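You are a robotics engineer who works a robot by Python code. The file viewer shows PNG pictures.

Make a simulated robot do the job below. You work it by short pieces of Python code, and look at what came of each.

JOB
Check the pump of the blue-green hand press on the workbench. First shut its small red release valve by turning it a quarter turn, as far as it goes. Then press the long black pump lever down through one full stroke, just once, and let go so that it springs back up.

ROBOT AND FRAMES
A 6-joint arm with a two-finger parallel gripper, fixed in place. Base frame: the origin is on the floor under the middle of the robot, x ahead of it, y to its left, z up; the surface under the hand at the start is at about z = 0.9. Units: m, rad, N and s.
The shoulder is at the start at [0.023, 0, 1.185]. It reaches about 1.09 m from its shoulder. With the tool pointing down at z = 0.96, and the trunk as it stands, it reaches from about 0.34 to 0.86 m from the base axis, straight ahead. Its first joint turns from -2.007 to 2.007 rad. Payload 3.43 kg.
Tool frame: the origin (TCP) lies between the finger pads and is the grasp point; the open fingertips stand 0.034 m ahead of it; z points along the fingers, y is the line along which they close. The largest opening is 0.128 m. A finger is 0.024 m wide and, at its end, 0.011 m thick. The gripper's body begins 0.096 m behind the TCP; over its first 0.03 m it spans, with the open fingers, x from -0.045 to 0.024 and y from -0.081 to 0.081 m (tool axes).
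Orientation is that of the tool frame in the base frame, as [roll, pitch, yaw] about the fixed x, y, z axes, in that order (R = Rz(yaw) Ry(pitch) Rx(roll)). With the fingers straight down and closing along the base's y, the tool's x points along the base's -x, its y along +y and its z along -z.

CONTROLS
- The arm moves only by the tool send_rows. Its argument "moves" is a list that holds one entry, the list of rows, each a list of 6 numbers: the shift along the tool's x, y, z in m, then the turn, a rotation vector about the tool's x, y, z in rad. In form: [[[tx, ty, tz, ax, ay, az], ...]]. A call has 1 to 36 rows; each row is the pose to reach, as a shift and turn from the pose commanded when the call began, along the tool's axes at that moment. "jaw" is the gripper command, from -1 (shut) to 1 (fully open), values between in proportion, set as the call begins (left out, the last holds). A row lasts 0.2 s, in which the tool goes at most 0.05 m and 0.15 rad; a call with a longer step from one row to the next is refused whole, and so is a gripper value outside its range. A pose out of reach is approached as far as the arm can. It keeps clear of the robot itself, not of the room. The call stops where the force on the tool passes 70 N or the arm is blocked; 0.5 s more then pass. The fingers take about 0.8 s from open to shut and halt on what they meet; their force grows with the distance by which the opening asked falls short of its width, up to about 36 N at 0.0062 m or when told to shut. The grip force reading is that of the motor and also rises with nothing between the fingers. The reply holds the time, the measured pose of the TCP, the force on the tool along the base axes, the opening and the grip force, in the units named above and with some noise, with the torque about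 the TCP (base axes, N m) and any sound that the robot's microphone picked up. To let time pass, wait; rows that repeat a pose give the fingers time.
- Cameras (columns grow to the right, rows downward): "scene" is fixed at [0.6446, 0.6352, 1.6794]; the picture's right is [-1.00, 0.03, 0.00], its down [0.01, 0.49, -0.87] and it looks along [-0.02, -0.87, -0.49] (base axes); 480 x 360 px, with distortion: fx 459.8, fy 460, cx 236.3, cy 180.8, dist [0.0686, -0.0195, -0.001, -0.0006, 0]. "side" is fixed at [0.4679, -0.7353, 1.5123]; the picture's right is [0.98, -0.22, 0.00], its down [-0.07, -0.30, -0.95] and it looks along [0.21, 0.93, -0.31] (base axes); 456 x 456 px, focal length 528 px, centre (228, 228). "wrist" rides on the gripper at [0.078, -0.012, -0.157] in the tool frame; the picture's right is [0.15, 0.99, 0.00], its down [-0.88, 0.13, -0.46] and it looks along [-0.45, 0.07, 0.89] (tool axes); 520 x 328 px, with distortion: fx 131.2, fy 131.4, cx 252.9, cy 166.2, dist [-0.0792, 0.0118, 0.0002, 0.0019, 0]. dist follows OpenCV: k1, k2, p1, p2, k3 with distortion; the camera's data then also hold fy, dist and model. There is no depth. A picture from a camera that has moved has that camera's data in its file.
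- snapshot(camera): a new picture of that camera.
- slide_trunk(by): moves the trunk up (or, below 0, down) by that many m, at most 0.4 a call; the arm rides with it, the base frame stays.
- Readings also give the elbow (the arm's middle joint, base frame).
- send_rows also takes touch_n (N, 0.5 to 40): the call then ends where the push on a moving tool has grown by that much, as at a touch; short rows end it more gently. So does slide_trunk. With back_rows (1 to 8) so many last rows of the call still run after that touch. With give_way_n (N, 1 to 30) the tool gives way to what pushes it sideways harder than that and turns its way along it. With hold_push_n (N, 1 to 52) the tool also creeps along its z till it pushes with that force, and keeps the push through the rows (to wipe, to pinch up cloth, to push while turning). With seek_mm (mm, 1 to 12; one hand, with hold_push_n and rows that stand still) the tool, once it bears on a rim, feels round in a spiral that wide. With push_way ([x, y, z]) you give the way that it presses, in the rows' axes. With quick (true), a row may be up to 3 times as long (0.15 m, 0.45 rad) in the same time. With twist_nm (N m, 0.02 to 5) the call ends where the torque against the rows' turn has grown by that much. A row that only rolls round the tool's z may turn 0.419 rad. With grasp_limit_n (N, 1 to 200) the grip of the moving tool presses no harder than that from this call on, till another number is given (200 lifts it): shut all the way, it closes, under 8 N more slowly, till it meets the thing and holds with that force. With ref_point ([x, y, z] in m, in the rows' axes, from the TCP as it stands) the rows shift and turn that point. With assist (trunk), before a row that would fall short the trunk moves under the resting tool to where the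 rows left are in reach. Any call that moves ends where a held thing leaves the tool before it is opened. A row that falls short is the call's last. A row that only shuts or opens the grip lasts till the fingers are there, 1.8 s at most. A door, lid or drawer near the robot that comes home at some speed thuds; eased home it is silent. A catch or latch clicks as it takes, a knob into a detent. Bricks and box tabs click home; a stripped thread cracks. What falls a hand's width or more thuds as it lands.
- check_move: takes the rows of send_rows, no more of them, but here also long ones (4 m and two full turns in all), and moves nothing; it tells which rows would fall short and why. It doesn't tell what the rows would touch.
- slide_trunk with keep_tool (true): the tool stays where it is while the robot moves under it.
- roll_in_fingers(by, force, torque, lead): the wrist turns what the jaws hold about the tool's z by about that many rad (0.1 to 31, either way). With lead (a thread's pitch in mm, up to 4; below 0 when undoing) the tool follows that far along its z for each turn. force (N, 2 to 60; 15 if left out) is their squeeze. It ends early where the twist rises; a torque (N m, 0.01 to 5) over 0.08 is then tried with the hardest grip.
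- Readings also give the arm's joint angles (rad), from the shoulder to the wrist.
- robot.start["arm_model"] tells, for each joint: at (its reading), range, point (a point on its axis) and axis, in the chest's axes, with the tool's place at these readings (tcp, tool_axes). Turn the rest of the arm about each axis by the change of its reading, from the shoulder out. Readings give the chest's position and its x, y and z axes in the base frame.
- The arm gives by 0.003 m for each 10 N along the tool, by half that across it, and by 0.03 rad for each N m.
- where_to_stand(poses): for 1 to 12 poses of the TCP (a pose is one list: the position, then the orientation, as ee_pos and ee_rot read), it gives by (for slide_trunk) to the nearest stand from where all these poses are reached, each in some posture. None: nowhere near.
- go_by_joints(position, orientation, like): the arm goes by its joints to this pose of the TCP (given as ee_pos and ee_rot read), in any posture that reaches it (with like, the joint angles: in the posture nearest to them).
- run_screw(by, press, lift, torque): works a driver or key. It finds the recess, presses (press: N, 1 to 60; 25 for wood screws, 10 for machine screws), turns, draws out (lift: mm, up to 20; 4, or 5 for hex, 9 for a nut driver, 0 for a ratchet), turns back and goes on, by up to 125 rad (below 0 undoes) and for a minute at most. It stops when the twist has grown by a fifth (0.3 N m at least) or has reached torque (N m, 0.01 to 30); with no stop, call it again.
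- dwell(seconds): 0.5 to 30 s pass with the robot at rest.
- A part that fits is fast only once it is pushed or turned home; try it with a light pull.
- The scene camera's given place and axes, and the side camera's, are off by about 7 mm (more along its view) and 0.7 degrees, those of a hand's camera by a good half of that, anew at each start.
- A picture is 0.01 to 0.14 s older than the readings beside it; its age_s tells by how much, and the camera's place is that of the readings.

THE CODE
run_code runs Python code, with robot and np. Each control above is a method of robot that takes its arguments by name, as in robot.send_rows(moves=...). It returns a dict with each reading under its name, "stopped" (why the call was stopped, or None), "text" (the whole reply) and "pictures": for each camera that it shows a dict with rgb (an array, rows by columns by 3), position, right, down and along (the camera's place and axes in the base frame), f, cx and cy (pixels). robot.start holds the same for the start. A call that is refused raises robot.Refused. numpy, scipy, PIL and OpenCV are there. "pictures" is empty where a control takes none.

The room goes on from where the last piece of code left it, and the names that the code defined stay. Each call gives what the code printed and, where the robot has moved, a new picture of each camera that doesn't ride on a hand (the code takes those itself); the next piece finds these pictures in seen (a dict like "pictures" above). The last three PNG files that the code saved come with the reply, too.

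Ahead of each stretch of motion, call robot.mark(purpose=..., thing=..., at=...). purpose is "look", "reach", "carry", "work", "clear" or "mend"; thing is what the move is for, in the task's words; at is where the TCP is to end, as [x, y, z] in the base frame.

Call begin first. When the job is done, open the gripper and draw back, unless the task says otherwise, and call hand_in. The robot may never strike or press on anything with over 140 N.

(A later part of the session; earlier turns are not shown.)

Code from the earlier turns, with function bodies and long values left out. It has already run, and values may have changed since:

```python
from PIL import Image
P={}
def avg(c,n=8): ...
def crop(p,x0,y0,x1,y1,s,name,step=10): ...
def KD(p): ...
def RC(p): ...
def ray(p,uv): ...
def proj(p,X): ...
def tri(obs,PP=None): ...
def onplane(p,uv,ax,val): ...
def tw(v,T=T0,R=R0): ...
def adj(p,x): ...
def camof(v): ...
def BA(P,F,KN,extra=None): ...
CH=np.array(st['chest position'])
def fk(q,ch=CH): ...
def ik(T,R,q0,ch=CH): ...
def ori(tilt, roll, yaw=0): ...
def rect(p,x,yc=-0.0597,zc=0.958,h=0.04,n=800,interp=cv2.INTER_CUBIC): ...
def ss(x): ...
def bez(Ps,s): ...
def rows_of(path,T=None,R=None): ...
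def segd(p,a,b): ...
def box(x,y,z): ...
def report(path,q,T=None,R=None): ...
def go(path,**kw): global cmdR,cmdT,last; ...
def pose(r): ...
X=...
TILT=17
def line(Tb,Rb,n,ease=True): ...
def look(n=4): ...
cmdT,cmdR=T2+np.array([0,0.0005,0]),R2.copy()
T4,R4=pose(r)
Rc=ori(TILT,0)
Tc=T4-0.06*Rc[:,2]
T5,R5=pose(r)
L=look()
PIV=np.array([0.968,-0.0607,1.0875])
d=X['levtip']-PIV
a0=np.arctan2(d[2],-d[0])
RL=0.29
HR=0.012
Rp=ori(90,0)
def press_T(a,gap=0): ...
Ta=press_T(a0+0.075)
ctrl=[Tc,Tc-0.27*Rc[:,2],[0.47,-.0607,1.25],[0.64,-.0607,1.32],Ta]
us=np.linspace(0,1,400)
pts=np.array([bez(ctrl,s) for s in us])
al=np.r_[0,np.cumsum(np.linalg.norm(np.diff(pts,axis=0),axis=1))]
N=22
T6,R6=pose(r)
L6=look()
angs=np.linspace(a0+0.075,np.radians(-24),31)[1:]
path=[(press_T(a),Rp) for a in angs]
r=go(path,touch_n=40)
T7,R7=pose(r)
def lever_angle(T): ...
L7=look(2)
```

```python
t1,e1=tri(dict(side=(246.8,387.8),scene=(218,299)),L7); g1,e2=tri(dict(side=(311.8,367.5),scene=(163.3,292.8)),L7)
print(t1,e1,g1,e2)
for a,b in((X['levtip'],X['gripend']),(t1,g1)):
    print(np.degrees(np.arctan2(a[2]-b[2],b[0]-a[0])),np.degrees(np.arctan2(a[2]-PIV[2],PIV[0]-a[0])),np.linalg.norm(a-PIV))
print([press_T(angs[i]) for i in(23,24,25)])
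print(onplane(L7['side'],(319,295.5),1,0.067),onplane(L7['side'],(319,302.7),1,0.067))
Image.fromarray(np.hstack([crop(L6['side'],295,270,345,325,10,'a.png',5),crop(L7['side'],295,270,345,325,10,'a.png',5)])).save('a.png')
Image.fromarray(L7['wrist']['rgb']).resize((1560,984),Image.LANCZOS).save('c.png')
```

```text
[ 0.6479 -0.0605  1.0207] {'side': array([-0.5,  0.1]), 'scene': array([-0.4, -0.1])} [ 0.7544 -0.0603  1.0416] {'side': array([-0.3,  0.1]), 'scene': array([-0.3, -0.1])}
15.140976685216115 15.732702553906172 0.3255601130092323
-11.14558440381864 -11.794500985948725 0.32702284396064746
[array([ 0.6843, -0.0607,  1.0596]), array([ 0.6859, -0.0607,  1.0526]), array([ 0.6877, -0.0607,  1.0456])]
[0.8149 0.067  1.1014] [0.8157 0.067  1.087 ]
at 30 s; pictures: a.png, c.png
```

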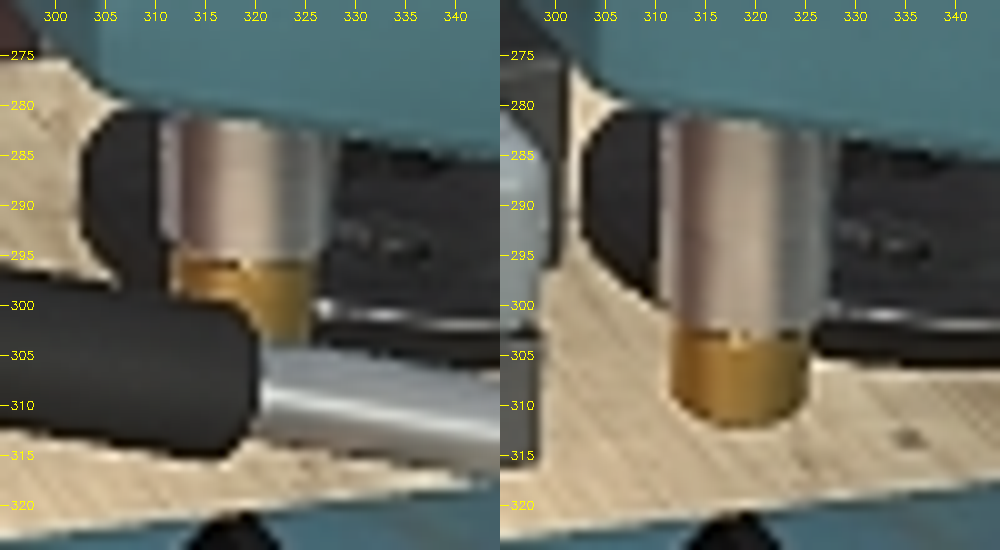

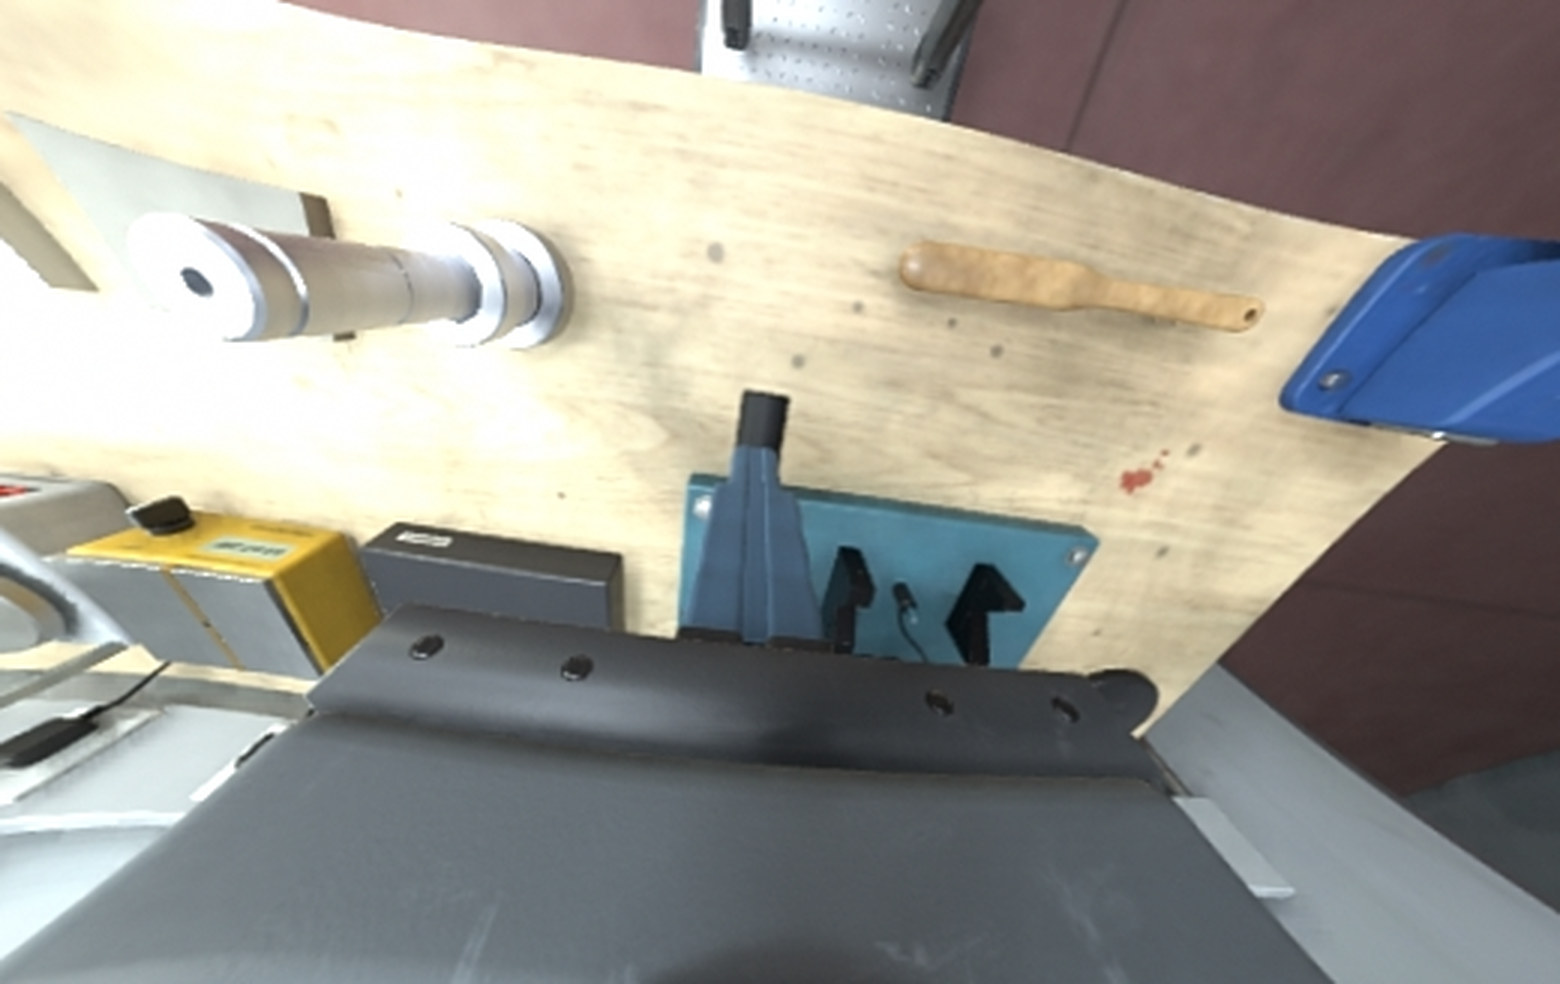

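```python
cmdT=T7+np.array([0,0.0008,-0.0027]); cmdR=Rp.copy()
Te=np.array([0.58,-0.06,1.34])
robot.mark(purpose='clear',thing='long black pump lever',at=Te.tolist())
a1=np.radians(-12); n=9
path=[(press_T(a1+(a0+0.06-a1)*(0.5*i/n+0.5*ss(i/n))),Rp) for i in range(1,n+1)]
r=go(path)
if r['stopped'] is None and np.linalg.norm(r['contact_force'])<3:
    A=cmdT.copy(); n=7
    r=go([(bez([A,A+[-0.01,0,0.07],Te],0.5*i/n+0.5*ss(i/n)),Rp) for i in range(1,n+1)],jaw=1)
L8=look(3)
Image.fromarray(np.hstack([crop(P['side'],140,260,456,456,3,'a.png',20),crop(L8['side'],140,260,456,456,3,'a.png',20)])).save('a.png')
Image.fromarray(np.hstack([crop(P['scene'],0,80,300,360,3,'b.png',20),crop(L8['scene'],0,80,300,360,3,'b.png',20)])).save('b.png')
```

```text
time_s: 32.6
ee_pos: [0.6994, -0.0622, 1.2281]
ee_rot: [-3.136, -0.002, -3.137]
contact_force: [0.2, -0.6, 0.5]
ft_torque: [0.0, 0.03, -0.02]
opening: 0.0
grasp_force: 23.0
joint angles: [0.091, 0.56, 0.0, 1.199, -0.005, 1.384, -0.093]
elbow: [0.2794, -0.0237, 1.5186]
joints allow a turn about the tool's z of: [2.967, -2.793]
trunk travel left (down, up): [-0.7, 0.09]
chest position: [0.023, 0.0008, 1.1853]
chest axes: [[1.0, 0.0, 0.0], [0.0, 1.0, 0.0], [0.0, 0.0, 1.0]]
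time_s: 34.5
ee_pos: [0.5772, -0.0602, 1.3359]
ee_rot: [-3.134, 0.006, -3.138]
contact_force: [0.8, -0.4, -0.1]
ft_torque: [0.03, 0.01, 0.04]
opening: 0.1275
grasp_force: 0.1
joint angles: [0.105, 0.225, 0.0, 1.435, -0.003, 1.475, -0.108]
elbow: [0.156, -0.0154, 1.5864]
joints allow a turn about the tool's z of: [2.967, -2.793]
trunk travel left (down, up): [-0.7, 0.09]
chest position: [0.0233, 0.0008, 1.1853]
chest axes: [[1.0, 0.0, -0.0002], [0.0, 1.0, 0.0], [0.0002, 0.0, 1.0]]
at 34 s; pictures: scene, side, a.png, b.png
```

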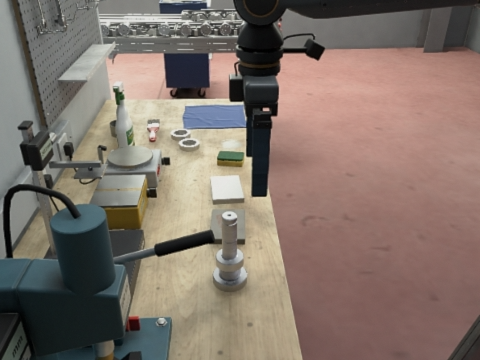

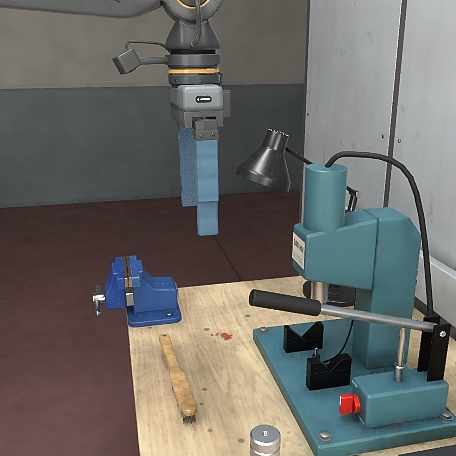

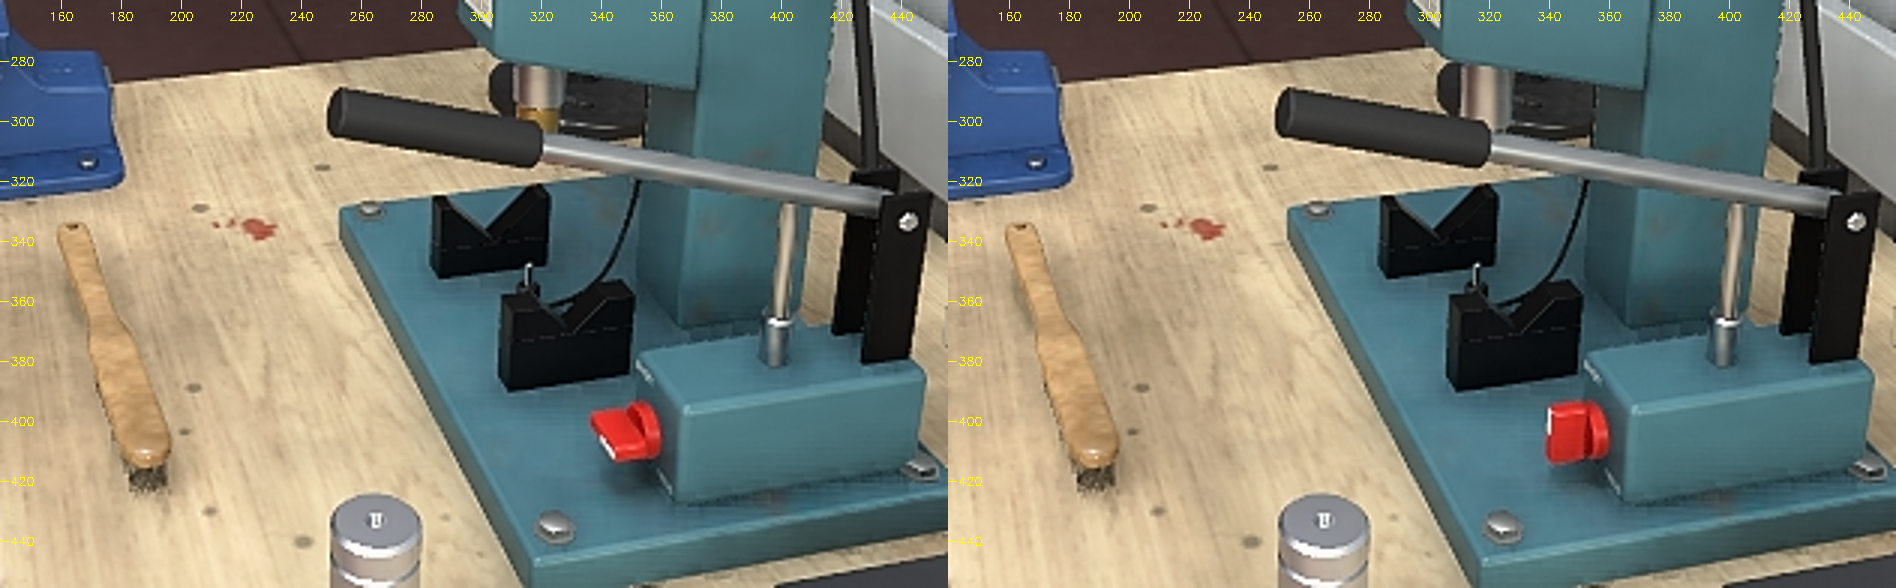

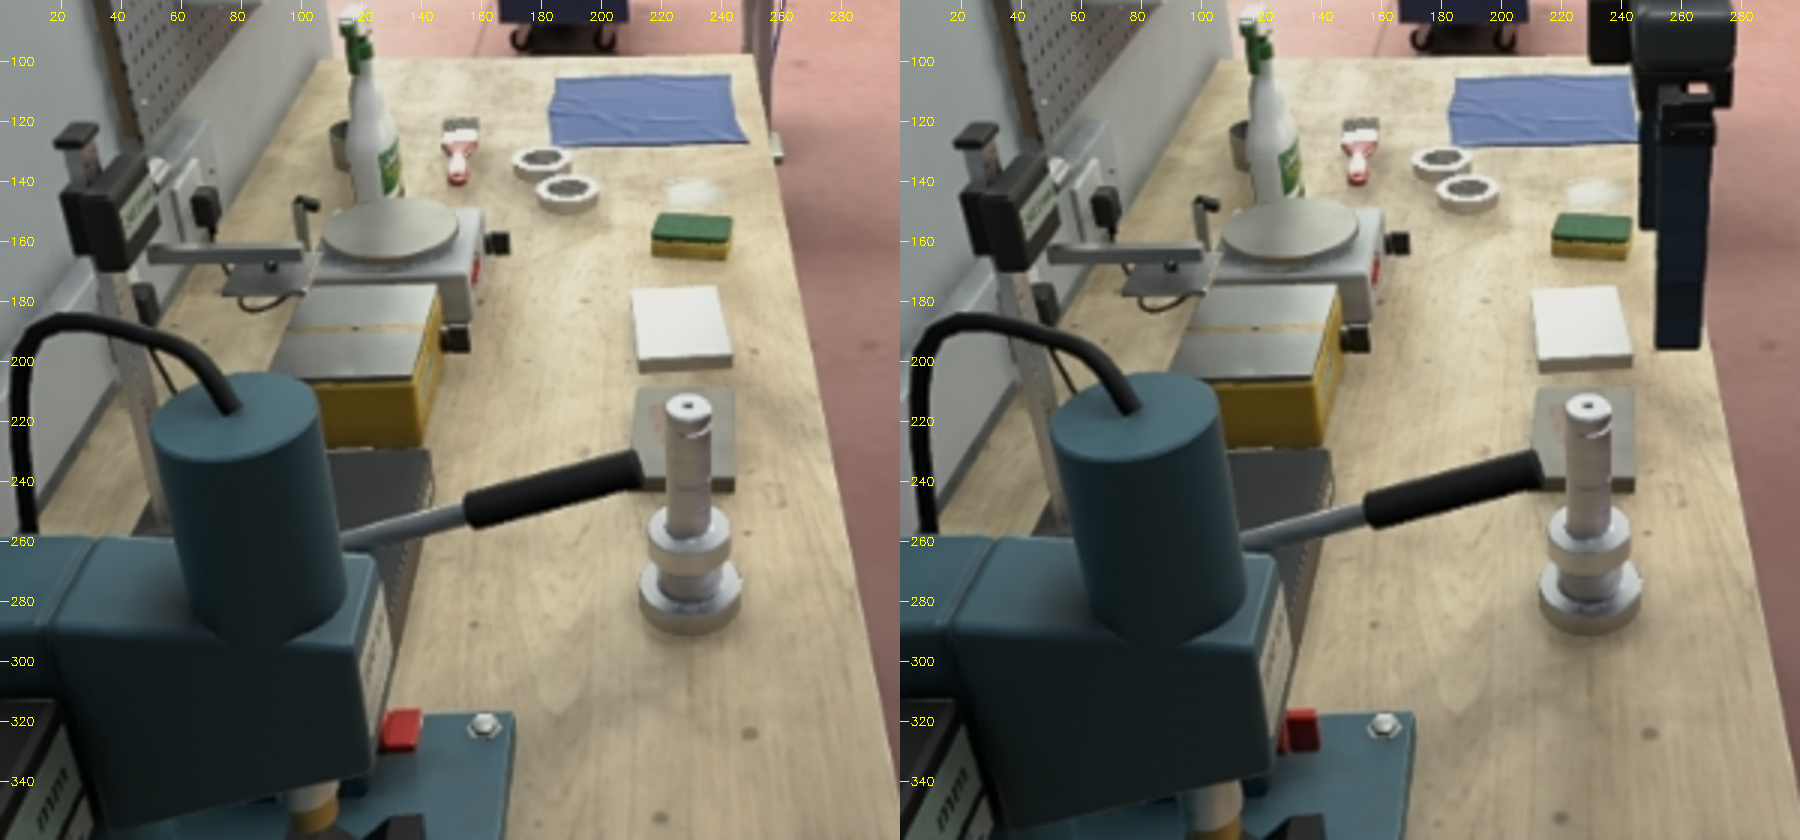

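Request:
hand_in()

```text
Handed in.
```

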